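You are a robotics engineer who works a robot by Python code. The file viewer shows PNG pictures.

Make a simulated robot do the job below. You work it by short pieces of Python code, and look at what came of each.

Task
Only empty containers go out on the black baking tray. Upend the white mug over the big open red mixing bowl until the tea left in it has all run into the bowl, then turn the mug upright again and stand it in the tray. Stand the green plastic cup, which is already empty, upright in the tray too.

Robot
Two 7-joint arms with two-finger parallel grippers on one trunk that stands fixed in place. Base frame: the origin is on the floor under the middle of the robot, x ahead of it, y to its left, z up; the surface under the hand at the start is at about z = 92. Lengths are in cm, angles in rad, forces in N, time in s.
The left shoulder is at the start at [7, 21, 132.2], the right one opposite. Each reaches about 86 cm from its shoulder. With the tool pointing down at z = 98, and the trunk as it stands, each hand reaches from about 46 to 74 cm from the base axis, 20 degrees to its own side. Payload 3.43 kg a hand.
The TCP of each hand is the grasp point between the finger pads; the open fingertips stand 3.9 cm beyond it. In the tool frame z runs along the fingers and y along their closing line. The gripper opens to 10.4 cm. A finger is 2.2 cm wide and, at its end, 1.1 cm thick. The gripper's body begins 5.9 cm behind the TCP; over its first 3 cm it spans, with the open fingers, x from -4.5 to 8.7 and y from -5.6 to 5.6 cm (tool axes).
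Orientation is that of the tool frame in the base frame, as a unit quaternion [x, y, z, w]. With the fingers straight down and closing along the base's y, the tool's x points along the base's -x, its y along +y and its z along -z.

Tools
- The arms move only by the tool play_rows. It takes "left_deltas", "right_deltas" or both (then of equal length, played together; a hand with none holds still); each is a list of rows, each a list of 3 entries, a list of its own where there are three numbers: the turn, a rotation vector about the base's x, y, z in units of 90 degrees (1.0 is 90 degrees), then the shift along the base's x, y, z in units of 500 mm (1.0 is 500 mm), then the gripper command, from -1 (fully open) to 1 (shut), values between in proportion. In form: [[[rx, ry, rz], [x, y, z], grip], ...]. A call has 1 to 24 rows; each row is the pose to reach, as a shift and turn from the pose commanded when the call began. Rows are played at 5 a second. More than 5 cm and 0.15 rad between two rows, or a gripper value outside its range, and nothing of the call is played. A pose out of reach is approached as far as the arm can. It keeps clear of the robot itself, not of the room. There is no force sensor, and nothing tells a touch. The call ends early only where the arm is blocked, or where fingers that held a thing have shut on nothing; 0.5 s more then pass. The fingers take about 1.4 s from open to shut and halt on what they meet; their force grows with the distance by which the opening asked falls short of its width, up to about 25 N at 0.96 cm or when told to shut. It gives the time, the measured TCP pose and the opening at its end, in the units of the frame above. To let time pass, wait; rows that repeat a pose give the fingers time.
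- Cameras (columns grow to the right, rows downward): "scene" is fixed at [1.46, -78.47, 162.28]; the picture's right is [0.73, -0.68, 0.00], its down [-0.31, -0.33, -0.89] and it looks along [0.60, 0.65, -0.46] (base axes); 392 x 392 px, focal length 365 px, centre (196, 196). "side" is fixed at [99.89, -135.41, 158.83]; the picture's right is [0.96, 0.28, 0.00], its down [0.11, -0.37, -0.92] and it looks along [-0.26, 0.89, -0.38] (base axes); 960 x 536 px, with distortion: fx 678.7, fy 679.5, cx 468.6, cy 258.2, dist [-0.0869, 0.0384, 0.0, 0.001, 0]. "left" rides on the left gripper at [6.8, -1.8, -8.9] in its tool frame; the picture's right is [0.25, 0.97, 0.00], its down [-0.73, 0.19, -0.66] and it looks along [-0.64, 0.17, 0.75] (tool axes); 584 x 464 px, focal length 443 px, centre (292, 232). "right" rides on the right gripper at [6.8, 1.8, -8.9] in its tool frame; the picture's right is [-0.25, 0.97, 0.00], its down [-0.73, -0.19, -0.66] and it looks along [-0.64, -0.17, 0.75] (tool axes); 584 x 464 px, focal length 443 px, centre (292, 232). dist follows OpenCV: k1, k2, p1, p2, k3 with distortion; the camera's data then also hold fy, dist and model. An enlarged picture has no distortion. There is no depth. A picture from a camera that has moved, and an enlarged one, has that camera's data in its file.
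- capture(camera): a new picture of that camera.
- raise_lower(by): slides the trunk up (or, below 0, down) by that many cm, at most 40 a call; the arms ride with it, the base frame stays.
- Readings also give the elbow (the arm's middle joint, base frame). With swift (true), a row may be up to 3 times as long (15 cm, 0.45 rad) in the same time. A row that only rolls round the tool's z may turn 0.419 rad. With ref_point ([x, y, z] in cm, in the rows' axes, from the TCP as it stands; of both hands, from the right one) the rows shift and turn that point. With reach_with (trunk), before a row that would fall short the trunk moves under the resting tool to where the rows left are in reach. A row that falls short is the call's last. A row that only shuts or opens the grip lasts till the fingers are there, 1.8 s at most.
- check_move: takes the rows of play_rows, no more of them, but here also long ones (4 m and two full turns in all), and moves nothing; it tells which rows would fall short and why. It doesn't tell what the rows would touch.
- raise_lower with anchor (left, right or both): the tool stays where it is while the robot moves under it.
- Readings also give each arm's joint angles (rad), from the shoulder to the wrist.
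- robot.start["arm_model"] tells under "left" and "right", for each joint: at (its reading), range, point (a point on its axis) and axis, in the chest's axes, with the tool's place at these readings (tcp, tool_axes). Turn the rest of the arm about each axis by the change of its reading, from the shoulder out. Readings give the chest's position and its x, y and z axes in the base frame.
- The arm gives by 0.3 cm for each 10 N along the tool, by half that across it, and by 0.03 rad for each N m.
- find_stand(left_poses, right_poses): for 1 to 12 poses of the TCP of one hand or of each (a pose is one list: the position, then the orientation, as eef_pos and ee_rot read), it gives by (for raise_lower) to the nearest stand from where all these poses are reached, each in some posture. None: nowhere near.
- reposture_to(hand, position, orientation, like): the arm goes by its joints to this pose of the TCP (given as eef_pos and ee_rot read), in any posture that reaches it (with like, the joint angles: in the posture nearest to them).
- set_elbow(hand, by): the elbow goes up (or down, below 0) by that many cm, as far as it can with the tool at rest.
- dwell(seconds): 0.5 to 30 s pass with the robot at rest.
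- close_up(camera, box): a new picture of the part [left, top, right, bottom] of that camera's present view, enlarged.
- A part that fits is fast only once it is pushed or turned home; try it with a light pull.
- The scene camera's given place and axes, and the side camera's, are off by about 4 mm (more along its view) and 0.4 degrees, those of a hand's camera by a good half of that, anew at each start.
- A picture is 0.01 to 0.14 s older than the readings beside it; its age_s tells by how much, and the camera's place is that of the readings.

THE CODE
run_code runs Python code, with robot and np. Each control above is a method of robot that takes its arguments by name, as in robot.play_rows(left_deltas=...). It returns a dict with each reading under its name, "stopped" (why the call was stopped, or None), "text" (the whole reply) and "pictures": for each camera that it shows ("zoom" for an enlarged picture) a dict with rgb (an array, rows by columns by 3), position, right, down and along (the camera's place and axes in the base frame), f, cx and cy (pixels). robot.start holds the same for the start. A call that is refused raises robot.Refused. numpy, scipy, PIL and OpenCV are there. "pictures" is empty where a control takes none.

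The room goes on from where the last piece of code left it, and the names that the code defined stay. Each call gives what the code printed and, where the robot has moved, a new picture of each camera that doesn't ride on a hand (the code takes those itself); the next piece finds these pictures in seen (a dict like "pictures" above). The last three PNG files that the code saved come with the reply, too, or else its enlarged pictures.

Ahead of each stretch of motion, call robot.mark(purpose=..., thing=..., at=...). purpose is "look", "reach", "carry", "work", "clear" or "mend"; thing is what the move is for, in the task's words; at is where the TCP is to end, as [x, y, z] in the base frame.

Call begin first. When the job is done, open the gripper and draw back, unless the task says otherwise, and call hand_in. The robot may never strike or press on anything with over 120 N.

Request:
begin()

```text
The code runs in /workdir/runs/start0.
t: 0.0
left_eef_pos: [51.16, 4.6, 133.51]
left_ee_rot: [0.0, 1.0, 0.001, -0.001]
left_grip_width: 10.39
left_joint angles: [2.403, 0.054, -2.037, 1.309, -1.461, 0.897, 2.672]
left_elbow: [32.05, 19.88, 157.45]
right_eef_pos: [44.49, -26.0, 133.4]
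right_ee_rot: [0.001, 1.0, 0.001, 0.0]
right_grip_width: 10.42
right_joint angles: [-0.496, 2.553, 0.904, 1.806, -1.445, 0.819, 2.539]
right_elbow: [23.22, -38.64, 158.33]
trunk travel left (down, up): [-81.6, 12.4]
chest position: [0.61, -0.05, 132.2]
chest axes: [[1.0, -0.0002, -0.0037], [0.0002, 1.0, 0.0011], [0.0037, -0.0011, 1.0]]
at 0 s; pictures: scene, side
```

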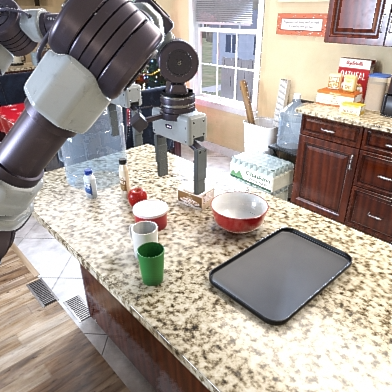

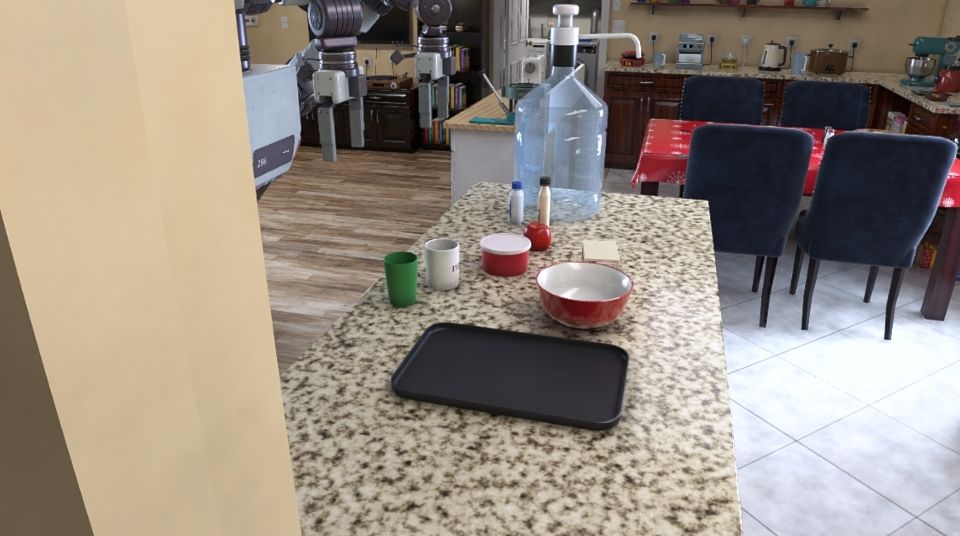

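```python
from PIL import Image
import json
print(robot.start.keys())
print(robot.start['text'])
print(robot.start['arm_model'])
P={}
def show(p,name):
    Image.fromarray(p['rgb']).save(name+'.png')
def info(p):
    return {k:(v if k!='rgb' else v.shape) for k,v in p.items()}
for k,p in robot.start['pictures'].items(): print(k,info(p))
r=robot.close_up(camera='side',box=[370,215,490,335]); P['side_mug']=r['pictures']['zoom']; show(P['side_mug'],'a'); print(info(P['side_mug']))
r=robot.close_up(camera='scene',box=[105,200,195,290]); P['scene_mug']=r['pictures']['zoom']; show(P['scene_mug'],'b'); print(info(P['scene_mug']))
r=robot.capture(camera='right'); P['r0']=r['pictures']['right']; show(P['r0'],'c'); print(info(P['r0']))
```

```text
dict_keys(['stopped', 'text', 't', 'left_eef_pos', 'left_ee_rot', 'left_grip_width', 'left_joint angles', 'left_elbow', 'right_eef_pos', 'right_ee_rot', 'right_grip_width', 'right_joint angles', 'right_elbow', 'trunk travel left (down, up)', 'chest position', 'chest axes', 'pictures', 'arm_model'])
t: 0.0
left_eef_pos: [51.16, 4.6, 133.51]
left_ee_rot: [0.0, 1.0, 0.001, -0.001]
left_grip_width: 10.39
left_joint angles: [2.403, 0.054, -2.037, 1.309, -1.461, 0.897, 2.672]
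left_elbow: [32.05, 19.88, 157.45]
right_eef_pos: [44.49, -26.0, 133.4]
right_ee_rot: [0.001, 1.0, 0.001, 0.0]
right_grip_width: 10.42
right_joint angles: [-0.496, 2.553, 0.904, 1.806, -1.445, 0.819, 2.539]
right_elbow: [23.22, -38.64, 158.33]
trunk travel left (down, up): [-81.6, 12.4]
chest position: [0.61, -0.05, 132.2]
chest axes: [[1.0, -0.0002, -0.0037], [0.0002, 1.0, 0.0011], [0.0037, -0.0011, 1.0]]
{'left': {'at': [2.40332, 0.05341, -2.03715, 1.30865, -1.46136, 0.89692, 2.6714], 'range': [[-1.15192, 2.96706], [-0.40143, 2.56563], [-2.56563, 2.56563], [0.03491, 2.51327], [-1.46608, 1.46608], [-2.00713, 2.00713], [-3.00197, 3.00197]], 'point': [[6.5, 14.03, 0.03], [6.5, 21.09, 0.03], [13.64, 21.67, 7.92], [31.38, 20.31, 25.54], [44.8, 2.26, 26.49], [50.11, 4.93, 21.79], [50.14, 4.93, 16.29]], 'axis': [[0.0, -1.0, 0.0011], [-0.7421, 0.0007, 0.6703], [-0.6693, -0.0541, -0.741], [0.6468, 0.4484, -0.617], [-0.5517, -0.2835, -0.7844], [-0.4529, 0.8916, -0.0037], [-0.0059, 0.0012, 1.0]], 'slides': [False, False, False, False, False, False, False], 'tcp': [50.23, 4.91, 1.84], 'tool_axes': [[-1.0, 0.0002, -0.0059], [0.0002, 1.0, -0.0012], [0.0059, -0.0012, -1.0]]}, 'right': {'at': [-0.4962, 2.55342, 0.90443, 1.80572, -1.44496, 0.81838, 2.53928], 'range': [[-1.15192, 2.96706], [-0.40143, 2.56563], [-2.56563, 2.56563], [0.03491, 2.51327], [-1.46608, 1.46608], [-2.00713, 2.00713], [-3.00197, 3.00197]], 'point': [[6.5, -13.74, 0.06], [6.5, -20.81, 0.07], [10.7, -26.71, 7.89], [22.75, -38.5, 26.4], [38.69, -22.6, 26.8], [43.28, -25.75, 21.66], [43.32, -25.75, 16.16]], 'axis': [[0.0, -1.0, 0.0011], [-0.8812, 0.0005, 0.4728], [0.3934, -0.5541, 0.7337], [-0.5305, 0.515, 0.6733], [0.5574, -0.3866, 0.7348], [0.567, 0.8237, 0.0032], [0.0075, -0.0013, -1.0]], 'slides': [False, False,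 False, False, False, False, False], 'tcp': [43.43, -25.77, 1.71], 'tool_axes': [[-1.0, 0.0007, -0.0075], [0.0007, 1.0, -0.0013], [0.0075, -0.0013, -1.0]]}}
scene {'position': array([  1.46, -78.47, 162.28]), 'right': array([ 0.7339, -0.6792,  0.    ]), 'down': array([-0.3097, -0.3347, -0.89  ]), 'along': array([ 0.6045,  0.6532, -0.456 ]), 'f': 365.3, 'cx': 196.0, 'cy': 196.0, 'age_s': 0.036, 'rgb': (392, 392, 3)}
right {'position': array([ 37.59, -24.31, 142.39]), 'right': array([0.2529, 0.9675, 0.0012]), 'down': array([ 0.7302, -0.1917,  0.6559]), 'along': array([ 0.6347, -0.1649, -0.7549]), 'f': 442.8, 'cx': 292.0, 'cy': 232.0, 'age_s': 0.046, 'rgb': (464, 584, 3)}
left {'position': array([ 44.49,   2.76, 142.47]), 'right': array([-2.520e-01,  9.677e-01,  5.000e-04]), 'down': array([0.7312, 0.1901, 0.6551]), 'along': array([ 0.6338,  0.1654, -0.7556]), 'f': 442.8, 'cx': 292.0, 'cy': 232.0, 'age_s': 0.048, 'rgb': (464, 584, 3)}
side {'position': array([  99.89, -135.41,  158.83]), 'right': array([0.9591, 0.2831, 0.    ]), 'down': array([ 0.1081, -0.3663, -0.9242]), 'along': array([-0.2616,  0.8864, -0.3819]), 'f': 678.7, 'cx': 468.6, 'cy': 258.2, 'fy': 679.5, 'dist': array([-0.0869,  0.0384,  0.    ,  0.001 ,  0.    ]), 'model': 'radial', 'age_s': 0.038, 'rgb': (536, 960, 3)}
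{'position': array([  99.89, -135.41,  158.83]), 'right': array([0.9591, 0.2831, 0.    ]), 'down': array([ 0.1081, -0.3663, -0.9242]), 'along': array([-0.2616,  0.8864, -0.3819]), 'f': 3034.5, 'cx': 653.1, 'cy': 193.4, 'age_s': 0.038, 'rgb': (538, 960, 3)}
{'position': array([  1.46, -78.47, 162.28]), 'right': array([ 0.7339, -0.6792,  0.    ]), 'down': array([-0.3097, -0.3347, -0.89  ]), 'along': array([ 0.6045,  0.6532, -0.456 ]), 'f': 1591.2, 'cx': 396.4, 'cy': -17.4, 'age_s': 0.036, 'rgb': (392, 392, 3)}
{'position': array([ 37.59, -24.31, 142.39]), 'right': array([0.2529, 0.9675, 0.0012]), 'down': array([ 0.7302, -0.1917,  0.6559]), 'along': array([ 0.6347, -0.1649, -0.7549]), 'f': 442.8, 'cx': 292.0, 'cy': 232.0, 'age_s': 0.046, 'rgb': (464, 584, 3)}
at 0 s; pictures: a.png, b.png, c.png
```

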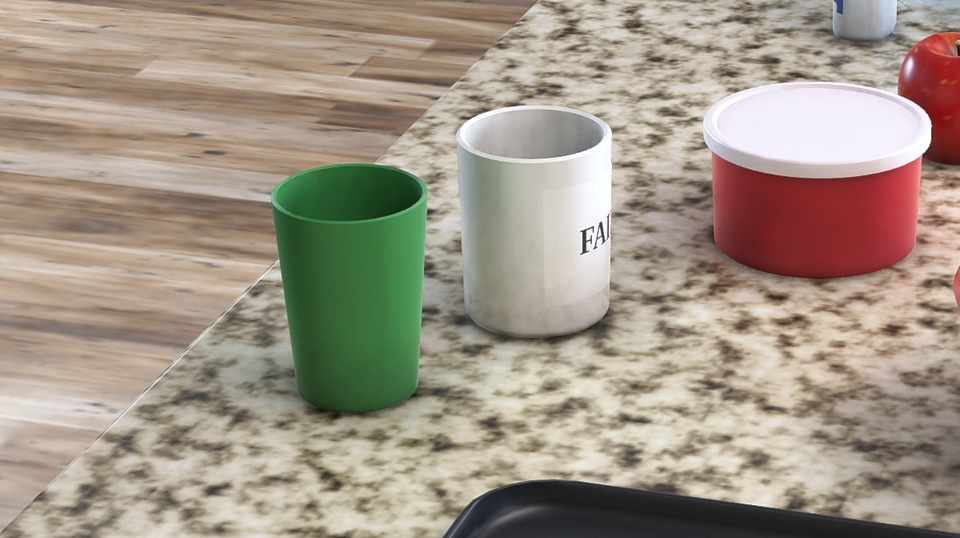

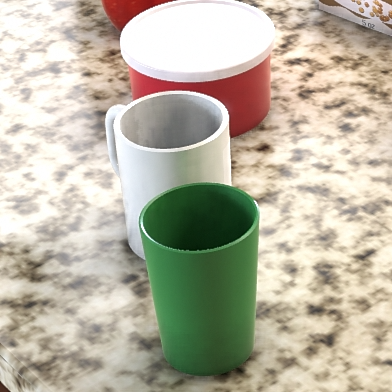

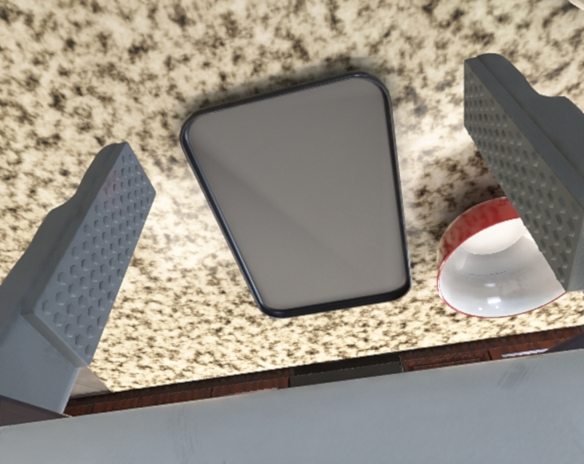

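```python
r=robot.capture(camera='left'); P['l0']=r['pictures']['left']; show(P['l0'],'a')
r=robot.close_up(camera='side',box=[380,230,660,440]); P['side_tray']=r['pictures']['zoom']; show(P['side_tray'],'b'); print(info(P['side_tray']))
r=robot.close_up(camera='scene',box=[195,175,360,340]); P['scene_tray']=r['pictures']['zoom']; show(P['scene_tray'],'c'); print(info(P['scene_tray']))
```

```text
{'position': array([  99.89, -135.41,  158.83]), 'right': array([0.9591, 0.2831, 0.    ]), 'down': array([ 0.1081, -0.3663, -0.9242]), 'along': array([-0.2616,  0.8864, -0.3819]), 'f': 1720.2, 'cx': 347.7, 'cy': 71.8, 'age_s': 0.038, 'rgb': (538, 960, 3)}
{'position': array([  1.46, -78.47, 162.28]), 'right': array([ 0.7339, -0.6792,  0.    ]), 'down': array([-0.3097, -0.3347, -0.89  ]), 'along': array([ 0.6045,  0.6532, -0.456 ]), 'f': 867.9, 'cx': 2.4, 'cy': 49.9, 'age_s': 0.036, 'rgb': (392, 392, 3)}
at 0 s; pictures: a.png, b.png, c.png
```

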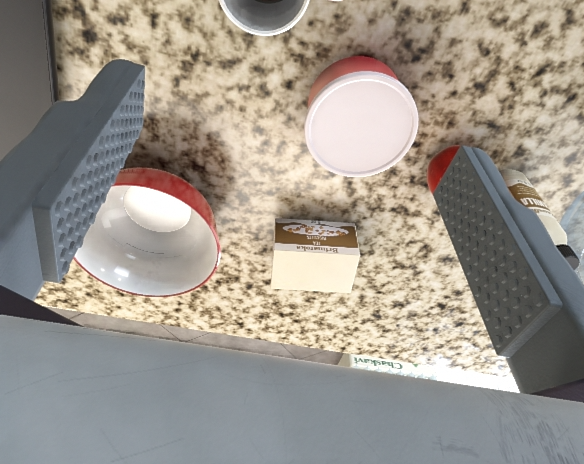

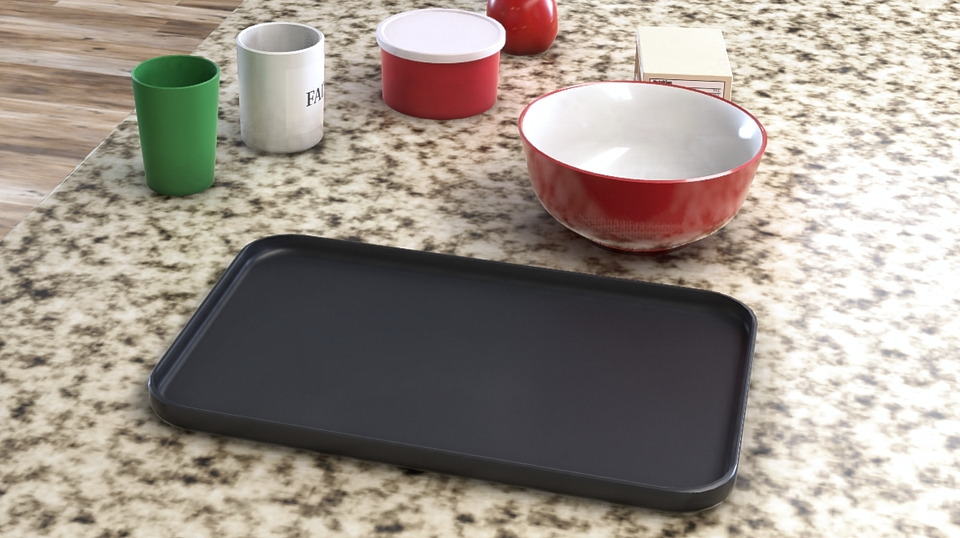

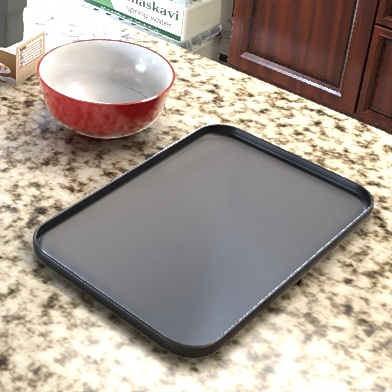

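```python
from scipy.optimize import least_squares
from scipy.spatial.transform import Rotation as R
import cv2
def ray(p,u,v):
    d=p['along']+p['right']*(u-p['cx'])/p['f']+p['down']*(v-p['cy'])/p.get('fy',p['f'])
    return np.array(p['position']),d/np.linalg.norm(d)
def onz(p,u,v,z):
    o,d=ray(p,u,v); return o+d*(z-o[2])/d[2]
def proj(p,X):
    X=np.atleast_2d(X)-p['position']; z=X@p['along']
    x=X@p['right']/z; y=X@p['down']/z
    if 'dist' in p:
        k1,k2,p1,p2,k3=p['dist']; r2=x*x+y*y; s=1+k1*r2+k2*r2*r2
        x,y=x*s+2*p1*x*y+p2*(r2+2*x*x), y*s+p1*(r2+2*y*y)+2*p2*x*y
    return np.c_[p['cx']+p['f']*x,p['cy']+p.get('fy',p['f'])*y]
def fitc(obs,x0,fixz=None):
    def res(x):
        z=x[2] if fixz is None else fixz
        out=[]
        for k,pts in obs:
            for u,v in pts:
                q=onz(P[k],u,v,z); out.append(np.hypot(q[0]-x[0],q[1]-x[1])-x[3])
        return out
    s=least_squares(res,x0); return s.x.round(2),np.round(np.abs(s.fun).max(),2)
mug=[('side_mug',[(457,135),(611,131),(535,105),(535,163),(480,114),(590,152),(480,156),(585,112)]),('scene_mug',[(114,123),(229,117),(170,91),(175,152),(130,143),(215,140),(130,102)]),('l0',[(221,7),(264,36),(308,7),(238,28),(292,27)])]
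print('mug rim',fitc(mug,[50,0,102,4]))
print('mug rim',fitc(mug[:2],[50,0,102,4]))
print('mug base',fitc([('side_mug',[(466,312),(535,337),(608,311),(490,331),(580,331)])],[50,0,92,4],92))
cup=[('side_mug',[(271,197),(428,188),(350,163),(350,224),(295,217),(405,212),(300,171)]),('scene_mug',[(139,222),(260,213),(197,183),(200,255),(160,248),(245,239)])]
print('cup rim',fitc(cup,[45,-10,103,4]))
print('cup base',fitc([('side_mug',[(298,392),(355,413),(418,388),(320,408),(395,405)])],[45,-10,92,3],92), fitc([('scene_mug',[(163,353),(207,376),(253,348),(180,371),(237,367)])],[45,-10,92,3],92))
bowl=[('side_tray',[(518,123),(768,139),(635,81),(660,183),(570,167),(730,172),(560,89),(720,98)]),('scene_tray',[(37,70),(177,75),(105,39),(105,106),(60,96),(155,98)]),('r0',[(437,282),(485,318),(530,311),(450,253),(450,307)]),('l0',[(220,255),(160,297),(110,286),(200,285),(200,214),(150,187)])]
print('bowl rim',fitc(bowl,[80,-10,100,10]))
tub=[('side_mug',[(703,125),(932,128),(815,81),(820,166)]),('scene_mug',[(121,40),(275,33),(200,73),(195,-2)]),('l0',[(305,128),(418,122),(362,177),(362,77)])]
print('tub',fitc(tub,[65,10,99,5]))
for z in (92,93.5,94):
  print(z)
  for k,pts in [('side_tray',[(150,385),(165,402),(690,493),(735,470),(757,320),(725,293),(290,235),(245,247)]),('scene_tray',[(34,238),(42,220),(205,127),(235,126),(368,192),(372,207),(215,345),(178,345)]),('r0',[(181,135),(193,113),(355,71),(390,95),(411,285),(395,300),(280,318),(258,305)])]:
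    print(k,[onz(P[k],u,v,z)[:2].round(1).tolist() for u,v in pts])
print('handle',onz(P['l0'],336,0,100), onz(P['scene_mug'],110,110,100),onz(P['scene_mug'],110,110,101))
print('edge',[onz(P['side_mug'],u,v,92).round(1) for u,v in [(0,530),(280,260),(538,0)]])
```

```text
mug rim (array([ 53.62,   2.07, 102.42,   3.95]), np.float64(1.2))
mug rim (array([ 53.81,   1.2 , 102.8 ,   4.  ]), np.float64(0.91))
mug base (array([52.68,  2.91, 88.86,  3.79]), np.float64(0.04))
cup rim (array([ 48.14,  -9.93, 103.26,   3.81]), np.float64(0.73))
cup base (array([47.08, -8.61, 91.9 ,  3.01]), np.float64(0.04)) (array([-16362.29, -21254.76,     92.  ,  26844.92]), np.float64(1.28))
bowl rim (array([ 86.94,  -6.54, 101.38,   9.84]), np.float64(2.16))
tub (array([65.47, 15.3 , 99.5 ,  6.24]), np.float64(1.13))
92
side_tray [[57.1, -39.8], [58.9, -41.5], [95.0, -41.7], [97.6, -38.4], [97.6, -18.6], [94.9, -15.1], [59.5, -15.6], [56.7, -18.6]]
scene_tray [[62.6, -18.3], [65.8, -16.4], [99.7, -17.4], [103.3, -20.3], [102.3, -42.0], [99.5, -43.9], [64.4, -43.9], [61.5, -41.2]]
r0 [[60.6, -44.8], [58.3, -42.1], [58.1, -22.2], [62.0, -18.6], [96.5, -18.9], [99.7, -21.9], [99.4, -42.6], [94.9, -45.4]]
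93.5
side_tray [[58.1, -41.9], [59.9, -43.6], [95.1, -43.8], [97.6, -40.5], [97.6, -21.2], [95.0, -17.8], [60.4, -18.2], [57.6, -21.2]]
scene_tray [[61.3, -19.5], [64.4, -17.7], [97.7, -18.7], [101.1, -21.6], [100.1, -42.8], [97.4, -44.7], [63.0, -44.6], [60.2, -42.0]]
r0 [[60.0, -44.2], [57.6, -41.6], [57.5, -22.2], [61.3, -18.8], [94.7, -19.1], [97.8, -22.0], [97.6, -42.1], [93.2, -44.8]]
94
side_tray [[58.4, -42.7], [60.2, -44.3], [95.2, -44.5], [97.6, -41.3], [97.7, -22.1], [95.1, -18.7], [60.7, -19.1], [58.0, -22.1]]
scene_tray [[60.8, -20.0], [64.0, -18.2], [97.0, -19.1], [100.4, -22.0], [99.4, -43.0], [96.7, -44.9], [62.6, -44.9], [59.8, -42.3]]
r0 [[59.7, -44.0], [57.4, -41.4], [57.3, -22.2], [61.1, -18.8], [94.1, -19.1], [97.2, -22.0], [96.9, -41.9], [92.6, -44.6]]
handle [ 53.21200624   9.0199553  100.        ] [ 54.33181629   9.96106715 100.        ] [ 53.48287897   8.54117204 101.        ]
edge [array([ 37. , -27.1,  92. ]), array([37.2,  4.8, 92. ]), array([36.8, 50.6, 92. ])]
at 0 s; pictures: none, as the robot has not moved
```

```python
r=robot.close_up(camera='left',box=[200,0,360,110]); P['l0z']=r['pictures']['zoom']; show(P['l0z'],'a'); print(info(P['l0z']))
r=robot.close_up(camera='side',box=[220,0,520,190]); P['side_hands']=r['pictures']['zoom']; show(P['side_hands'],'b')
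r=robot.close_up(camera='scene',box=[120,208,170,258]); P['scene_mug2']=r['pictures']['zoom']; Image.fromarray(P['scene_mug2']['rgb']).resize((784,784),Image.LANCZOS).save('c.png')
P['side']=robot.start['pictures']['side'];P['scene']=robot.start['pictures']['scene']
# pad extents
def ony(p,u,v,y):
    o,d=ray(p,u,v); return o+d*(y-o[1])/d[1]
t=np.array(robot.start['right_eef_pos'])
for u,v in [(128,143),(156,195),(88,365),(35,310)]:
    print((ony(P['r0'],u,v,t[1]-5.2)-t).round(2))
for nm,(u,v) in dict(blue=(516,221),van=(543,226),apple=(537,248),box=(601,278),jug=(558,210)).items(): print(nm,onz(P['side'],u,v,92).round(1))
```

```text
{'position': array([ 44.49,   2.76, 142.47]), 'right': array([-2.520e-01,  9.677e-01,  5.000e-04]), 'down': array([0.7312, 0.1901, 0.6551]), 'along': array([ 0.6338,  0.1654, -0.7556]), 'f': 1616.4, 'cx': 335.8, 'cy': 846.8, 'age_s': 0.048, 'rgb': (464, 584, 3)}
[-1.3  -5.2  -3.62]
[ 0.76 -5.2  -3.52]
[ 0.7  -5.2   3.23]
[-1.31 -5.2   3.19]
blue [59.4 51.4 92. ]
van [68.  49.4 92. ]
apple [69.6 31.7 92. ]
box [88.2 16.8 92. ]
jug [69.7 65.2 92. ]
at 0 s; pictures: a.png, b.png, c.png
```

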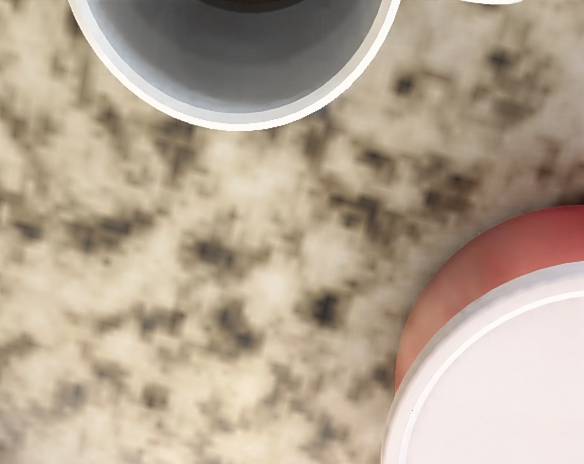

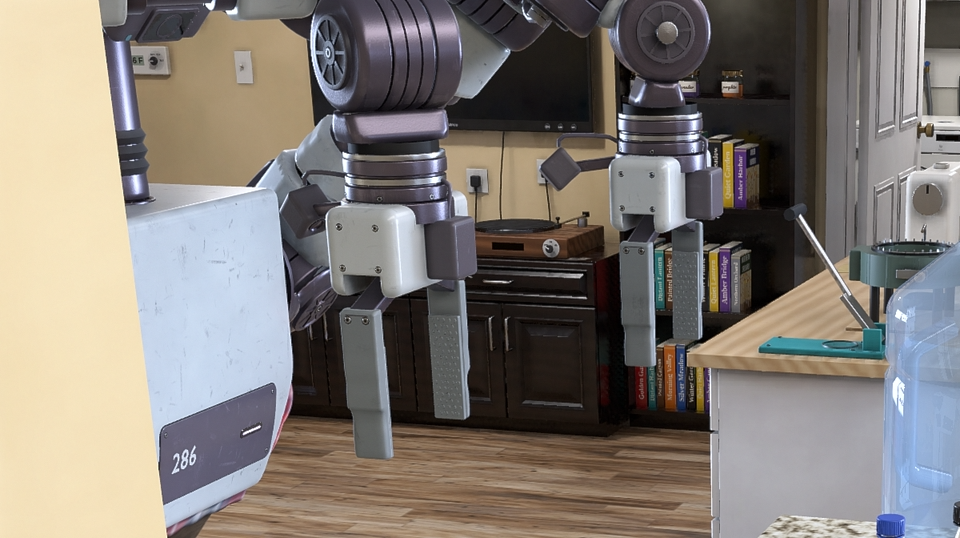

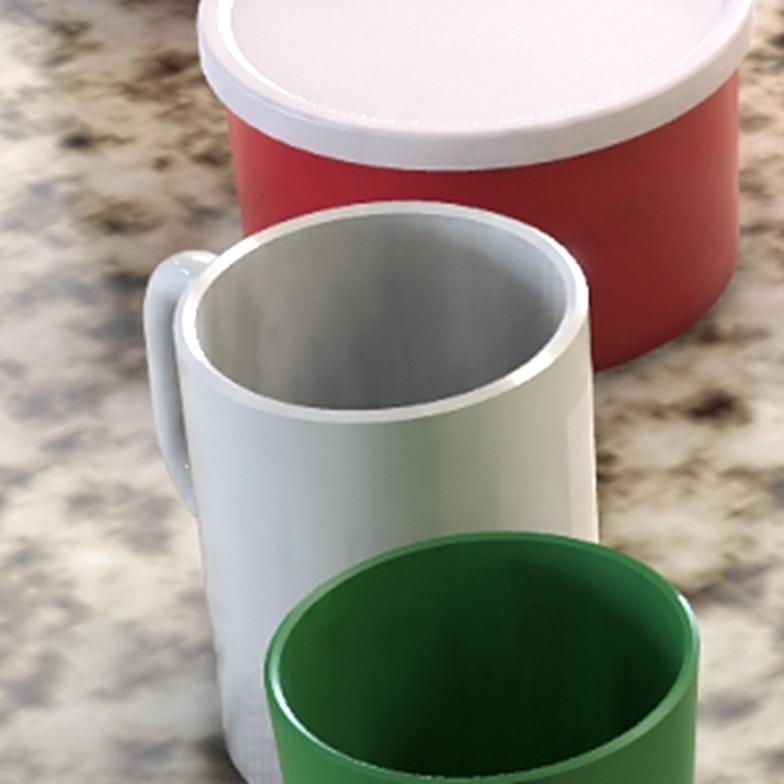

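```python
camof=lambda k: 'side' if k.startswith('side') else 'scene' if k.startswith('scene') else k[0]
cams=['side','scene','l','r']
def adj(p,d):
    q=dict(p); M=np.c_[p['right'],p['down'],p['along']]
    M2=M@R.from_rotvec(d[3:]).as_matrix()
    q['position']=p['position']+M@d[:3]; q['right'],q['down'],q['along']=M2.T
    return q
mug=[mug[0],('scene_mug2',[(u/2,v/2) for u,v in [(175,322),(589,298),(400,201),(360,423),(250,406),(500,393),(250,234),(520,226)]]),('l0z',[(70,2),(240,131),(398,2),(130,89),(350,89),(180,120),(300,120)])]
circles=dict(mug=(mug,[53.6,2,102.4,4]),cup=(cup,[48,-10,103,3.8]),bowl=(bowl,[87,-6.5,101,9.9]),tub=(tub[:1]+[('scene_mug',[(121,40),(275,33),(200,73)]),('l0',[(305,128),(418,122),(362,177),(362,77)])],[65.5,15,99.5,6.2]))
def ba(circles,extra=None):
    names=list(circles)
    def res(x):
        D={c:x[6*i:6*i+6] for i,c in enumerate(cams)}
        out=[]
        for c in cams:
            s=1 if len(c)>1 else .6
            out+=list(D[c]/(s*np.array([.3,.3,.5,.005,.005,.005])))
        C={n:x[24+4*j:28+4*j] for j,n in enumerate(names)}
        for n in names:
            c=C[n]
            for k,pts in circles[n][0]:
                p=adj(P[k],D[camof(k)])
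                for u,v in pts:
                    q=onz(p,u,v,c[2]); out.append((np.hypot(*(q[:2]-c[:2]))-c[3])/.15)
        zt,rm,rc=x[-3:]
        out.append((zt-92)/.5)
        for n,rr,k,pts in [('mug',rm,'side_mug',[(466,312),(535,337),(608,311),(490,331),(580,331)]),('cup',rc,'side_mug',[(298,392),(355,413),(418,388),(320,408),(395,405)]),('cup',rc,'scene_mug',[(163,353),(207,376),(253,348),(180,371),(237,367)])]:
            p=adj(P[k],D[camof(k)])
            for u,v in pts:
                q=onz(p,u,v,zt+(.3 if n=='mug' else 0.1)); out.append((np.hypot(*(q[:2]-C[n][:2]))-rr)/.15)
        return out
    x0=np.r_[np.zeros(24),np.concatenate([circles[n][1] for n in names]),92,3.8,3]
    s=least_squares(res,x0,loss='soft_l1')
    x=s.x
    for j,n in enumerate(names): print(n,x[24+4*j:28+4*j].round(2))
    print('table,rm,rc',x[-3:].round(2)); print(np.round(s.fun,1))
    return {c:x[6*i:6*i+6] for i,c in enumerate(cams)}
D=ba(circles)
A=lambda k: adj(P[k],D[camof(k)])
for z in (99,100,101):
    print('handle',z,[onz(A('l0z'),u,v,z).round(2) for u,v in [(462,0),(500,4),(523,0)]],[onz(A('scene_mug2'),u/2,v/2,z).round(2) for u,v in [(146,295),(160,265),(190,251)]])
for z in (93,94,95,96): print('tea',z,onz(A('l0z'),247,13,z).round(2))
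for k,pts in [('side_tray',[(150,385),(165,402),(690,493),(735,470),(757,320),(725,293),(290,235),(245,247)]),('r0',[(181,135),(193,113),(355,71),(390,95),(411,285),(395,300),(280,318),(258,305)])]:
    print(k,[onz(A(k),u,v,94)[:2].round(1).tolist() for u,v in pts])
```

```text
mug [ 53.51   2.55 101.47   3.99]
cup [ 47.8   -8.67 102.     3.83]
bowl [ 87.32  -6.3  100.54   9.97]
tub [65.44 16.   98.34  6.25]
table,rm,rc [91.43  3.88  2.97]
[ 0.1  0.4  0.1 -0.6  0.9  0.7 -0.5  0.   0.5 -2.  -1.5 -0.3 -0.4  0.4
 -0.9 -0.7 -0.3 -0.5  0.  -0.1 -0.1  0.1  0.1  0.  -0.4 -0.   0.4  0.7
  0.1 -0.3  0.5 -0.1 -0.1  0.4  0.3 -0.1 -0.1 -0.1  0.5 -0.6 -0.2 -0.3
 -0.2 -0.3  0.3 -0.2 -0.  -0.3 -0.1  0.1  0.4 -0.1 -0.4  0.3 -0.3  0.2
 -0.1  0.6 -0.3  0.1 -0.1  0.9  0.   0.1 -1.3 -0.8 -0.2 -0.6  0.3  2.1
  0.8  0.8  1.6 -0.2  0.   0.2 -0.3 -0.2  0.   0.6  0.1 -0.7 -0.9 -0.6
 -0.4  0.5 -0.1  1.   1.2 -0.1 -0.2  0.1 -0.3 -0.3 -0.2 -1.4 -1.1 -0.8
  0.2 -0.3  0.3  0.5  0.2  0.1  0.4 -0.3 -0.4  0.3 -0.1  0.1 -0.2 -0.1]
handle 99 [array([53.71,  8.26, 99.  ]), array([53.56,  9.19, 99.  ]), array([53.33,  9.71, 99.  ])] [array([52.41,  9.54, 99.  ]), array([53.26, 10.32, 99.  ]), array([54.02, 10.36, 99.  ])]
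handle 100 [array([ 53.5 ,   8.13, 100.  ]), array([ 53.35,   9.04, 100.  ]), array([ 53.12,   9.55, 100.  ])] [array([ 51.6 ,   8.15, 100.  ]), array([ 52.44,   8.91, 100.  ]), array([ 53.19,   8.95, 100.  ])]
handle 101 [array([ 53.28,   8.  , 101.  ]), array([ 53.14,   8.89, 101.  ]), array([ 52.92,   9.39, 101.  ])] [array([ 50.8 ,   6.76, 101.  ]), array([ 51.62,   7.51, 101.  ]), array([ 52.36,   7.55, 101.  ])]
tea 93 [56.83  3.27 93.  ]
tea 94 [56.58  3.26 94.  ]
tea 95 [56.33  3.24 95.  ]
tea 96 [56.08  3.23 96.  ]
side_tray [[59.1, -43.2], [60.9, -44.9], [95.7, -45.2], [98.2, -42.1], [98.3, -23.1], [95.7, -19.8], [61.6, -20.0], [58.9, -22.9]]
r0 [[59.7, -43.9], [57.4, -41.4], [57.3, -22.2], [61.0, -18.8], [94.1, -19.1], [97.2, -22.0], [96.9, -41.9], [92.6, -44.5]]
at 0 s; pictures: none, as the robot has not moved
```

```python
AM=robot.start['arm_model']
st=robot.start
CH=np.array(st['chest position']); CA=np.array(st['chest axes']).T
def rot(a,t):
    a=a/np.linalg.norm(a); K=np.array([[0,-a[2],a[1]],[a[2],0,-a[0]],[-a[1],a[0],0]])
    return np.eye(3)+np.sin(t)*K+(1-np.cos(t))*K@K
MM={h:{k:np.array(v) for k,v in AM[h].items()} for h in ('left','right')}
def fk(h,q,dz=0,full=False):
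    m=MM[h]; Rm=np.eye(3); t=np.zeros(3); pts=[];axs=[]
    for i in range(7):
        p=m['point'][i]; pts.append(Rm@p+t); axs.append(Rm@m['axis'][i])
        Ri=rot(m['axis'][i],q[i]-m['at'][i]); t=t+Rm@(p-Ri@p); Rm=Rm@Ri
    o=CH+[0,0,dz]
    pos=CA@(Rm@m['tcp']+t)+o; Ro=CA@Rm@m['tool_axes'].T
    if full: return pos,Ro,np.array(pts)@CA.T+o,np.array(axs)@CA.T
    return pos,Ro
def ori(yaw,pitch,roll=0):
    y,p=np.radians([yaw,pitch])
    z=np.array([np.cos(y)*np.cos(p),np.sin(y)*np.cos(p),-np.sin(p)])
    x=np.array([np.cos(y)*np.sin(p),np.sin(y)*np.sin(p),np.cos(p)])
    return np.c_[x,np.cross(z,x),z]@rot(np.array([0,0,1.]),np.radians(roll))
def ik(h,pos,Ro,q0,dz=0,it=80,margin=.02,center=0):
    q=np.array(q0,float); lo,hi=MM[h]['range'].T; lo=lo+margin;hi=hi-margin
    for k in range(it):
        p,Rr,pts,axs=fk(h,q,dz,True)
        e=np.r_[(pos-p)/30,R.from_matrix(Ro@Rr.T).as_rotvec()]
        if np.linalg.norm(e)<1e-3: break
        J=np.r_[np.cross(axs,p-pts).T/30,axs.T]
        w=np.ones(7)
        for _ in range(3):
            Jw=J*w; dq=Jw.T@np.linalg.solve(Jw@Jw.T+1e-3*np.eye(6),e)
            bad=((q<=lo+1e-6)&(dq<0))|((q>=hi-1e-6)&(dq>0))
            if not bad.any():break
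            w[bad]=0
        s=np.abs(dq).max(); q=np.clip(q+dq*min(1,.3/max(s,1e-9)),lo,hi)
    return q,np.linalg.norm(e)
print(fk('left',st['left_joint angles']))
rng=np.random.default_rng(0)
def sols(h,pos,Ro,dz,n=40):
    out=[]
    for i in range(n):
        lo,hi=MM[h]['range'].T
        q,e=ik(h,np.array(pos,float),Ro,rng.uniform(lo,hi),dz,it=50)
        if e<2e-3: out.append(q)
    return out
np.set_printoptions(suppress=True,precision=2,linewidth=160)
for dz in (0,-12):
  for nm,pos,Ro in [('grasp',[52.9,4.5,98],ori(-74,22)),('pour',[82,-1,113],ori(-25,10)),('place',[65,-25,99],ori(-45,22))]:
    S=sols('left',pos,Ro,dz,25); print(dz,nm,len(S))
    for q in sorted(S,key=lambda q:q[0])[::2]: print('  ',q,fk('left',q,dz,True)[2][3])
```

```text
(array([ 50.84770464,   4.85548095, 133.84818755]), array([[-1.00002274e+00,  7.46996675e-06,  1.76094834e-03],
       [ 1.74752158e-05,  1.00000115e+00, -6.49077364e-04],
       [-1.76093721e-03, -6.49491182e-04, -1.00002381e+00]]))
0 grasp 9
   [ 0.43  0.26 -0.07  1.5  -1.41 -0.19 -2.73] [ 24.31  29.92 102.29]
   [ 0.59  0.61 -0.74  1.61 -0.82  0.11 -2.46] [ 25.87  39.74 108.36]
   [ 0.86  0.75 -1.29  1.65 -0.4   0.22 -2.26] [ 28.86  43.11 114.6 ]
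   [ 1.43  0.63 -2.36  1.65  0.42  0.21 -1.85] [ 36.4   40.35 125.88]
   [ 1.5   0.57 -2.53  1.64  0.57  0.18 -1.78] [ 37.77  38.59 127.44]
0 pour 9
   [ 0.86 -0.27  0.12  0.95 -0.28 -0.48  2.95] [ 35.07  11.94 112.06]
   [ 0.86 -0.31  0.22  0.95 -0.28 -0.5   2.85] [ 34.87  10.78 112.34]
   [ 0.88 -0.38  0.38  0.95 -0.29 -0.54  2.68] [ 34.61   8.89 113.06]
   [ 1.56  0.12 -2.27  0.95  0.23 -0.4  -1.07] [ 42.63  23.05 129.9 ]
   [ 1.6   0.09 -2.39  0.95  0.25 -0.42 -0.96] [ 42.72  22.18 130.94]
0 place 7
   [ 0.79 -0.22 -0.98  0.92 -0.11 -0.38 -2.57] [ 32.59  10.83 109.47]
   [ 0.91 -0.17 -1.26  0.92 -0.06 -0.36 -2.26] [ 34.95  12.29 111.75]
   [ 1.13 -0.15 -1.75  0.93  0.04 -0.36 -1.74] [ 38.25  12.69 117.  ]
   [ 1.44 -0.33 -2.52  0.92  0.17 -0.43 -0.89] [ 39.47   7.74 125.33]
-12 grasp 10
   [ 0.61  0.37 -0.16  1.79 -1.45 -0.13 -2.26] [28.66 33.32 94.62]
   [ 1.39  0.86 -1.76  1.9  -0.16  0.16 -1.87] [ 32.14  45.91 115.19]
   [ 1.54  0.82 -2.01  1.9   0.01  0.17 -1.82] [ 33.21  45.24 118.22]
   [ 1.65  0.78 -2.2   1.9   0.15  0.16 -1.77] [ 34.19  44.22 120.7 ]
   [ 1.79  0.67 -2.48  1.89  0.39  0.15 -1.69] [ 35.83  41.75 124.31]
-12 pour 18
   [ 0.99 -0.31  0.15  1.1  -0.26 -0.75  2.98] [ 37.17  10.53 104.19]
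   [ 0.99 -0.32  0.15  1.1  -0.26 -0.75  2.97] [ 37.16  10.47 104.21]
   [ 0.99 -0.32  0.16  1.1  -0.25 -0.76  2.96] [ 37.12  10.33 104.24]
   [ 0.99 -0.32  0.17  1.1  -0.25 -0.76  2.96] [ 37.11  10.28 104.25]
   [ 1.   -0.35  0.21  1.1  -0.24 -0.77  2.9 ] [ 36.94   9.55 104.44]
   [ 1.06 -0.02 -0.39  1.09 -0.33 -0.62 -2.66] [ 39.38  19.19 105.18]
   [ 1.31  0.23 -1.11  1.1  -0.25 -0.46 -1.94] [ 41.53  26.38 112.6 ]
   [ 1.6   0.26 -1.73  1.11 -0.1  -0.39 -1.4 ] [ 42.2   27.31 120.67]
   [ 1.76  0.2  -2.11  1.11  0.   -0.38 -1.06] [ 42.08  25.53 125.5 ]
-12 place 9
   [ 0.71 -0.38 -0.5   1.2  -0.26 -0.78 -2.96] [30.25  6.47 97.34]
   [ 0.85 -0.23 -0.79  1.2  -0.3  -0.71 -2.55] [34.22 10.95 99.38]
   [ 0.87 -0.22 -0.81  1.2  -0.3  -0.7  -2.52] [34.51 11.24 99.62]
   [ 1.63 -0.17 -2.13  1.21 -0.07 -0.47 -1.05] [ 41.72  12.49 120.67]
   [ 1.82 -0.35 -2.55  1.21  0.07 -0.47 -0.59] [ 39.47   7.24 125.99]
at 0 s; pictures: none, as the robot has not moved
```

```python
OBS=dict(cup=(47.8,-8.8,3.9,102.8),tub=(65.4,16,6.3,99),bowl=(87.3,-6.3,10,101),apple=(69.6,31.7,4.5,101),blue=(59.4,52,3,105),van=(68,50,2.5,108),jug=(70,67,15,150),box=(88.2,16.8,9,99))
def cyl_d(X,c):
    dr=np.hypot(X[:,0]-c[0],X[:,1]-c[1])-c[2]; dz=X[:,2]-c[3]
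    return np.where((dr>0)&(dz>0),np.hypot(dr,dz),np.maximum(dr,dz))
def spheres(h,q,dz=0):
    p,Ro,pts,axs=fk(h,q,dz,True)
    S=[]
    for t in np.linspace(0,1,10): S.append(np.r_[pts[5]+(pts[3]-pts[5])*t,6.5])
    for z in (-9,-12,-16): S.append(np.r_[p+Ro@[0,0,z],5.2])
    S.append(np.r_[p+Ro@[7.5,-1.8 if h=='left' else 1.8,-9],3.2])
    return np.array(S)
def clear(h,q,dz=0,obs=None):
    S=spheres(h,q,dz); obs=obs or OBS
    d={k:(cyl_d(S[:,:3],c)-S[:,3]).min() for k,c in obs.items()}
    k=min(d,key=d.get); return k,round(d[k],1)
OFF=2.2
for dz in (0,-10):
 for xy in [(67,-28),(71,-28),(75,-28)]:
  for yaw in (-35,-50,-65,-80):
    Ro=ori(yaw,24); pos=np.array([*xy,97.8])-OFF*Ro[:,2]
    q,e=ik('left',pos,Ro,[1.3,0.1,-1.9,.8,0,-.1,-1.6],dz,it=200)
    print(dz,xy,yaw,q,round(e,3),clear('left',q,dz),fk('left',q,dz,True)[2][3])
```

```text
0 (67, -28) -35 [ 1.16 -0.29 -1.85  0.8  -0.   -0.53 -1.53] 0.0 ('cup', np.float64(-1.1)) [ 37.26   8.02 118.34]
0 (67, -28) -50 [ 1.2  -0.23 -1.89  0.76  0.   -0.19 -1.59] 0.0 ('cup', np.float64(-1.3)) [ 38.36  10.05 119.04]
0 (67, -28) -65 [ 1.2  -0.29 -1.93  0.48  0.01  0.28 -1.65] 0.001 ('cup', np.float64(0.5)) [ 37.72   8.29 119.12]
0 (67, -28) -80 [ 1.17 -0.38 -1.97  0.08 -0.    0.79 -1.72] 0.104 ('cup', np.float64(3.3)) [ 36.02   5.22 118.63]
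0 (71, -28) -35 [ 1.08 -0.38 -1.57  0.49 -0.   -0.32 -1.85] 0.018 ('cup', np.float64(-0.6)) [ 35.17   5.   117.17]
0 (71, -28) -50 [ 1.14 -0.38 -1.71  0.34 -0.07  0.07 -1.77] 0.018 ('cup', np.float64(0.1)) [ 35.89   5.03 118.57]
0 (71, -28) -65 [ 1.21 -0.28 -1.93  0.35  0.    0.38 -1.63] 0.201 ('cup', np.float64(3.2)) [ 37.94   8.62 119.32]
0 (71, -28) -80 [ 1.25 -0.26 -1.94  0.35  0.    0.66 -1.7 ] 0.199 ('cup', np.float64(5.6)) [ 38.64   9.28 120.45]
0 (75, -28) -35 [ 1.08 -0.38 -1.4   0.4  -0.03 -0.24 -2.01] 0.11 ('cup', np.float64(0.3)) [ 35.42   5.05 117.6 ]
0 (75, -28) -50 [ 1.21 -0.28 -1.97  0.35  0.    0.1  -1.48] 0.334 ('cup', np.float64(3.0)) [ 37.87   8.4  119.38]
0 (75, -28) -65 [ 1.24 -0.26 -1.93  0.35  0.    0.4  -1.61] 0.223 ('cup', np.float64(5.1)) [ 38.49   9.16 120.18]
0 (75, -28) -80 [ 1.27 -0.25 -1.93  0.35  0.    0.67 -1.69] 0.312 ('cup', np.float64(7.0)) [ 38.97   9.39 121.25]
-10 (67, -28) -35 [ 1.36 -0.21 -1.72  1.07 -0.24 -0.67 -1.41] 0.0 ('cup', np.float64(-1.5)) [ 40.34  10.65 114.55]
-10 (67, -28) -50 [ 1.4  -0.14 -1.79  1.05 -0.17 -0.32 -1.48] 0.0 ('cup', np.float64(-1.4)) [ 41.25  13.12 115.67]
-10 (67, -28) -65 [ 1.42 -0.14 -1.85  0.88 -0.12  0.1  -1.56] 0.0 ('cup', np.float64(0.6)) [ 41.34  13.13 116.17]
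-10 (67, -28) -80 [ 1.39 -0.29 -1.93  0.4  -0.09  0.66 -1.64] 0.0 ('cup', np.float64(2.5)) [ 39.53   8.03 115.1 ]
-10 (71, -28) -35 [ 1.36 -0.28 -1.74  0.82 -0.22 -0.49 -1.42] 0.0 ('cup', np.float64(-0.7)) [ 39.58   8.26 114.92]
-10 (71, -28) -50 [ 1.39 -0.23 -1.8   0.77 -0.17 -0.13 -1.5 ] 0.0 ('cup', np.float64(-0.0)) [ 40.38  10.11 115.53]
-10 (71, -28) -65 [ 1.38 -0.31 -1.87  0.44 -0.13  0.37 -1.58] 0.0 ('cup', np.float64(1.7)) [ 39.35   7.57 115.15]
-10 (71, -28) -80 [ 1.34 -0.38 -2.01  0.05 -0.    0.87 -1.54] 0.12 ('cup', np.float64(3.3)) [ 37.91   5.27 113.64]
-10 (75, -28) -35 [ 1.27 -0.38 -1.44  0.49 -0.2  -0.33 -1.81] 0.019 ('cup', np.float64(-0.6)) [ 37.64   5.03 113.15]
-10 (75, -28) -50 [ 1.37 -0.38 -1.89  0.36 -0.14  0.13 -1.46] 0.025 ('cup', np.float64(0.7)) [ 38.19   5.14 115.01]
-10 (75, -28) -65 [ 1.4  -0.28 -2.04  0.36  0.    0.44 -1.38] 0.193 ('cup', np.float64(4.2)) [ 39.83   8.68 115.31]
-10 (75, -28) -80 [ 1.42 -0.26 -1.97  0.37  0.    0.71 -1.53] 0.218 ('cup', np.float64(5.7)) [ 40.19   9.31 115.98]
at 0 s; pictures: none, as the robot has not moved
```

```python
from scipy.spatial.transform import Slerp, RotationSpline
from scipy.interpolate import PchipInterpolator, CubicSpline
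PITCH=33; OFF=2.3; GZ=97.8
Rg=ori(-76,PITCH,180)
U=Rg.T@np.array([0,0,1.]); HT=4.1; RM=4.0   # mug axis in tool frame; rim above the grasp point
def pour_pose(yaw,pitch,roll,lip):
    Ro=ori(yaw,pitch,180+roll); u=Ro@U
    d=np.array([0,0,-1.])+u*u[2]; d/=np.linalg.norm(d)
    g=np.array(lip)-HT*u-RM*d
    return g-OFF*Ro[:,2],Ro,np.degrees(np.arccos(u[2])),u
def pq(p,Ro): return [*map(float,p),*map(float,R.from_matrix(Ro).as_quat())]
keys=[('grasp',np.array([53.5,2.5,GZ])-OFF*Rg[:,2],Rg)]
Ro=ori(-25,PITCH,180); keys.append(('carry',np.array([80,0,112])-OFF*Ro[:,2],Ro))
for pitch,roll,lz in [(15,60,108.5),(8,90,106),(3,120,105.5),(0,165,105.5)]:
    p,Ro,t,u=pour_pose(-18,pitch,roll,[85.8,-5.5,lz]); keys.append((f'pour{t:.0f}',p,Ro)); print(p,t,u)
Ro=ori(-55,PITCH,180); keys.append(('place',np.array([69,-27.5,GZ+.3])-OFF*Ro[:,2],Ro))
for dz in (0,-8,-12,-16):
    q=np.array([1.6,.7,-2,1.8,0,.3,1.3])
    for nm,p,Ro in keys:
        q,e=ik('left',p,Ro,q,dz,it=200); print(dz,nm,q,round(e,3),clear('left',q,dz),fk('left',q,dz,True)[2][3])
print(robot.find_stand(left_poses=[pq(p,Ro) for _,p,Ro in keys],right_poses=[pq([47.8,-8.7,101],ori(0,90,180)),pq([66,-38,101],ori(-20,90,180))])['text'])
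```

```text
[ 87.86  -1.05 110.21] 56.906307529606785 [-0.62 -0.56  0.55]
[ 87.03  -2.02 110.  ] 85.65286173720787 [-0.77 -0.63  0.08]
[ 85.45  -3.55 110.9 ] 112.97045397505552 [-0.76 -0.52 -0.39]
[ 82.78  -4.84 111.17] 144.1050736179795 [-0.59 -0.04 -0.81]
0 grasp [ 1.45  0.68 -2.12  1.72 -0.03  0.16  1.25] 0.0 ('tub', np.float64(4.7)) [ 35.97  41.38 127.28]
0 carry [ 1.63  0.24 -1.88  1.13 -0.44 -0.28  1.99] 0.0 ('tub', np.float64(10.9)) [ 42.3   26.59 133.55]
0 pour57 [ 1.33 -0.2  -2.1   0.12  0.02 -0.01  0.98] 0.047 ('bowl', np.float64(5.9)) [ 40.13  11.54 122.71]
0 pour86 [ 1.31 -0.21 -2.55  0.15  0.15 -0.18  0.88] 0.041 ('bowl', np.float64(5.5)) [ 39.76  12.13 121.01]
0 pour113 [ 1.25 -0.25 -2.55  0.05  0.2  -0.22  0.33] 0.0 ('bowl', np.float64(5.3)) [ 38.56  10.53 119.12]
0 pour144 [ 1.16 -0.29 -1.65  0.05  0.41 -0.03 -1.37] 0.046 ('bowl', np.float64(4.7)) [ 37.51   8.1  118.84]
0 place [ 1.17 -0.38 -0.38  0.05 -0.65 -0.19  0.06] 0.18 ('cup', np.float64(3.9)) [ 38.2    6.78 122.15]
-8 grasp [ 1.63  0.74 -2.08  1.86 -0.14  0.15  1.37] 0.0 ('tub', np.float64(4.7)) [ 35.23  42.96 124.42]
-8 carry [ 1.81  0.23 -1.92  1.15 -0.54 -0.19  2.11] 0.0 ('tub', np.float64(10.9)) [ 41.62  26.34 131.44]
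-8 pour57 [ 1.59 -0.11 -2.39  0.46 -0.05 -0.12  1.34] 0.0 ('bowl', np.float64(5.3)) [ 42.22  14.98 122.79]
-8 pour86 [ 1.6  -0.12 -2.55  0.57  0.07 -0.32  0.94] 0.0 ('bowl', np.float64(5.1)) [ 42.26  15.23 122.89]
-8 pour113 [ 1.64 -0.1  -2.54  0.72  0.12 -0.5   0.39] 0.0 ('bowl', np.float64(5.3)) [ 42.35  15.62 124.1 ]
-8 pour144 [ 1.69 -0.09 -2.55  0.91  0.16 -0.68 -0.42] 0.0 ('bowl', np.float64(5.6)) [ 42.39  16.21 125.93]
-8 place [ 1.16 -0.28 -0.93  0.68 -0.61 -0.37  0.81] 0.0 ('cup', np.float64(1.8)) [ 38.53   8.92 112.52]
-12 grasp [ 1.72  0.76 -2.06  1.9  -0.19  0.17  1.44] 0.0 ('tub', np.float64(4.7)) [ 34.67  43.49 122.87]
-12 carry [ 1.88  0.22 -1.93  1.14 -0.58 -0.13  2.15] 0.0 ('tub', np.float64(10.9)) [ 41.02  25.9  130.11]
-12 pour57 [ 1.69 -0.1  -2.4   0.54 -0.09 -0.11  1.37] 0.0 ('bowl', np.float64(5.3)) [ 42.3   15.61 122.09]
-12 pour86 [ 1.7  -0.1  -2.55  0.66  0.03 -0.32  0.97] 0.0 ('bowl', np.float64(5.1)) [ 42.3   15.74 122.43]
-12 pour113 [ 1.74 -0.09 -2.54  0.79  0.07 -0.49  0.43] 0.0 ('bowl', np.float64(5.3)) [ 42.24  15.96 123.57]
-12 pour144 [ 1.79 -0.08 -2.55  0.97  0.1  -0.66 -0.36] 0.0 ('bowl', np.float64(5.6)) [ 42.07  16.37 125.39]
-12 place [ 1.25 -0.25 -1.    0.74 -0.67 -0.37  0.97] 0.0 ('cup', np.float64(1.4)) [ 39.64   9.71 111.02]
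-16 grasp [ 1.8   0.77 -2.03  1.93 -0.24  0.19  1.51] 0.0 ('tub', np.float64(4.7)) [ 34.03  43.87 121.22]
-16 carry [ 1.96  0.2  -1.94  1.1  -0.62 -0.06  2.18] 0.0 ('tub', np.float64(10.9)) [ 40.29  25.23 128.57]
-16 pour57 [ 1.76 -0.09 -2.4   0.56 -0.13 -0.08  1.4 ] 0.0 ('bowl', np.float64(5.3)) [ 42.07  15.7  120.76]
-16 pour86 [ 1.79 -0.1  -2.55  0.7  -0.01 -0.29  1.01] 0.0 ('bowl', np.float64(5.1)) [ 42.01  15.91 121.4 ]
-16 pour113 [ 1.82 -0.09 -2.55  0.83  0.03 -0.46  0.48] 0.0 ('bowl', np.float64(5.3)) [ 41.83  16.04 122.59]
-16 pour144 [ 1.88 -0.08 -2.55  1.01  0.04 -0.63 -0.3 ] 0.0 ('bowl', np.float64(5.6)) [ 41.47  16.36 124.49]
-16 place [ 1.35 -0.24 -1.07  0.78 -0.73 -0.33  1.13] 0.0 ('cup', np.float64(1.2)) [ 40.52  10.18 110.17]
by: None
at 0 s; pictures: scene, side
```

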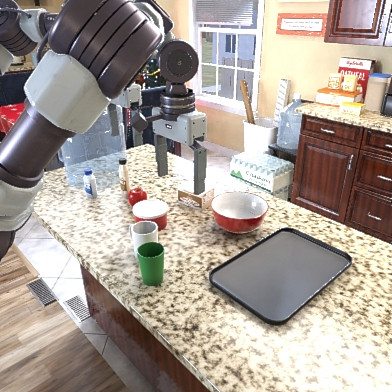

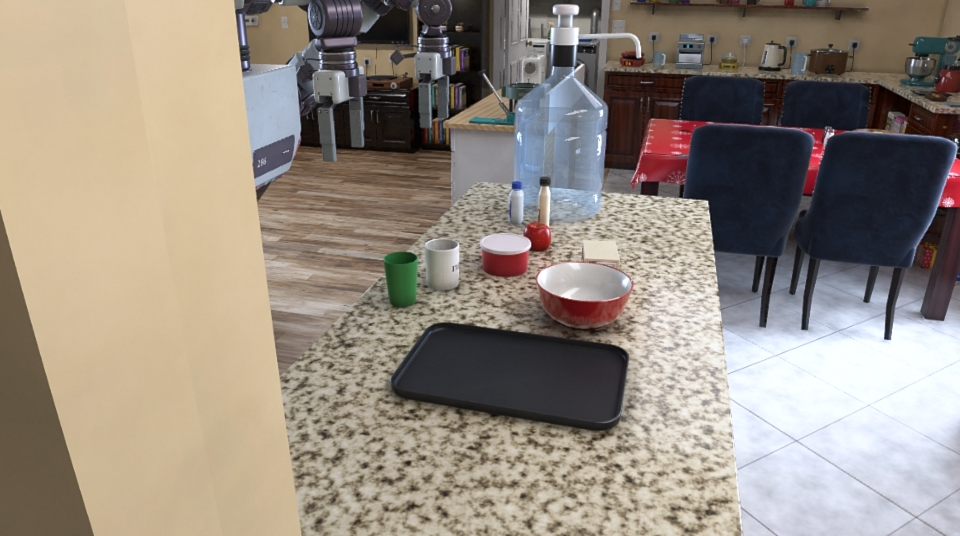

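```python
import time
for nm,p,Ro in keys:
    t0=time.time(); r=robot.find_stand(left_poses=[pq(p,Ro)]); print(nm,r['text'],round(time.time()-t0,1))
print(robot.find_stand(right_poses=[pq([47.8,-8.7,101],ori(0,90,180))])['text'],robot.find_stand(right_poses=[pq([66,-38,101],ori(-20,90,180))])['text'])
print(robot.find_stand(left_poses=[pq(p,Ro) for _,p,Ro in keys])['text'])
```

```text
grasp by: 0.0 0.1
carry by: 0.0 0.1
pour57 by: None 0.1
pour86 by: None 0.1
pour113 by: -20.0 0.1
pour144 by: -20.0 0.1
place by: -20.0 0.1
by: 0.0 by: -20.0
by: None
at 0 s; pictures: scene, side
```

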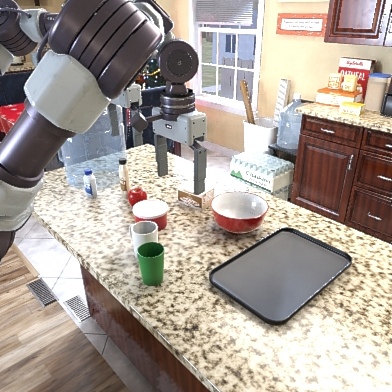

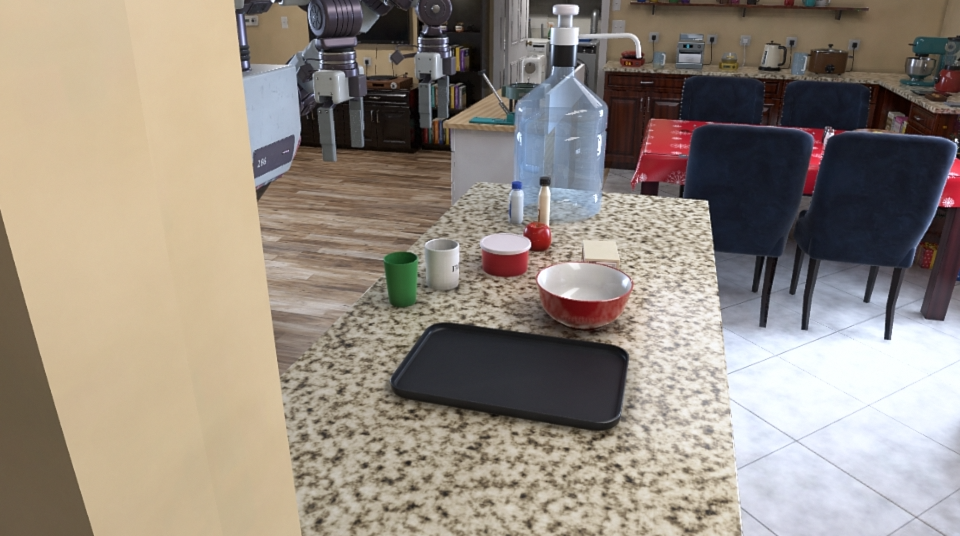

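```python
CMD={h:(np.array(st[h+'_eef_pos']),R.from_quat(st[h+'_ee_rot']).as_matrix()) for h in ('left','right')}
def rows(h,poses,up=0):
    p0,R0=CMD[h]
    return [[(R.from_matrix(Ro@R0.T).as_rotvec()/(np.pi/2)).tolist(),((np.array(p)+[0,0,up]-p0)/50).tolist(),float(g)] for p,Ro,g in poses]
pre=keys[0][1]-9*Rg[:,2]
seq=[(pre,Rg,-1),(keys[0][1],Rg,-1),(keys[0][1]+[2,0,10],Rg,-1)]+[(p,Ro,-1) for _,p,Ro in keys[1:-1]]
seq+=[(keys[3][1],keys[3][2],-1),(keys[1][1],keys[1][2],-1),(keys[-1][1]+[0,0,8],keys[-1][2],-1),(keys[-1][1],keys[-1][2],-1)]
for up in (8,14,20):
    r=robot.check_move(left_deltas=rows('left',seq,up)); print(up,r['text'],[k for k in r])
```

```text
8 left hand would fall short: row 8, 9, 10, 11, 12 (row 8: the arm is stretched; short by 2.4 cm and 4.73 rad; another posture of the arm reaches the last pose; with reach_with the robot looks for a place from which the rows are in reach) ['stopped', 'text', 'left hand would fall short', 'pictures']
14 left hand would fall short: row 8, 9, 11 (row 8: the arm is stretched; short by 2.3 cm and 4.677 rad; another posture of the arm reaches the last pose; with reach_with the robot looks for a place from which the rows are in reach) ['stopped', 'text', 'left hand would fall short', 'pictures']
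20 left hand would fall short: row 8, 9 (row 8: the arm is stretched; short by 2.4 cm and 4.747 rad; another posture of the arm reaches the last pose; with reach_with the robot looks for a place from which the rows are in reach) ['stopped', 'text', 'left hand would fall short', 'pictures']
at 0 s; pictures: scene, side
```

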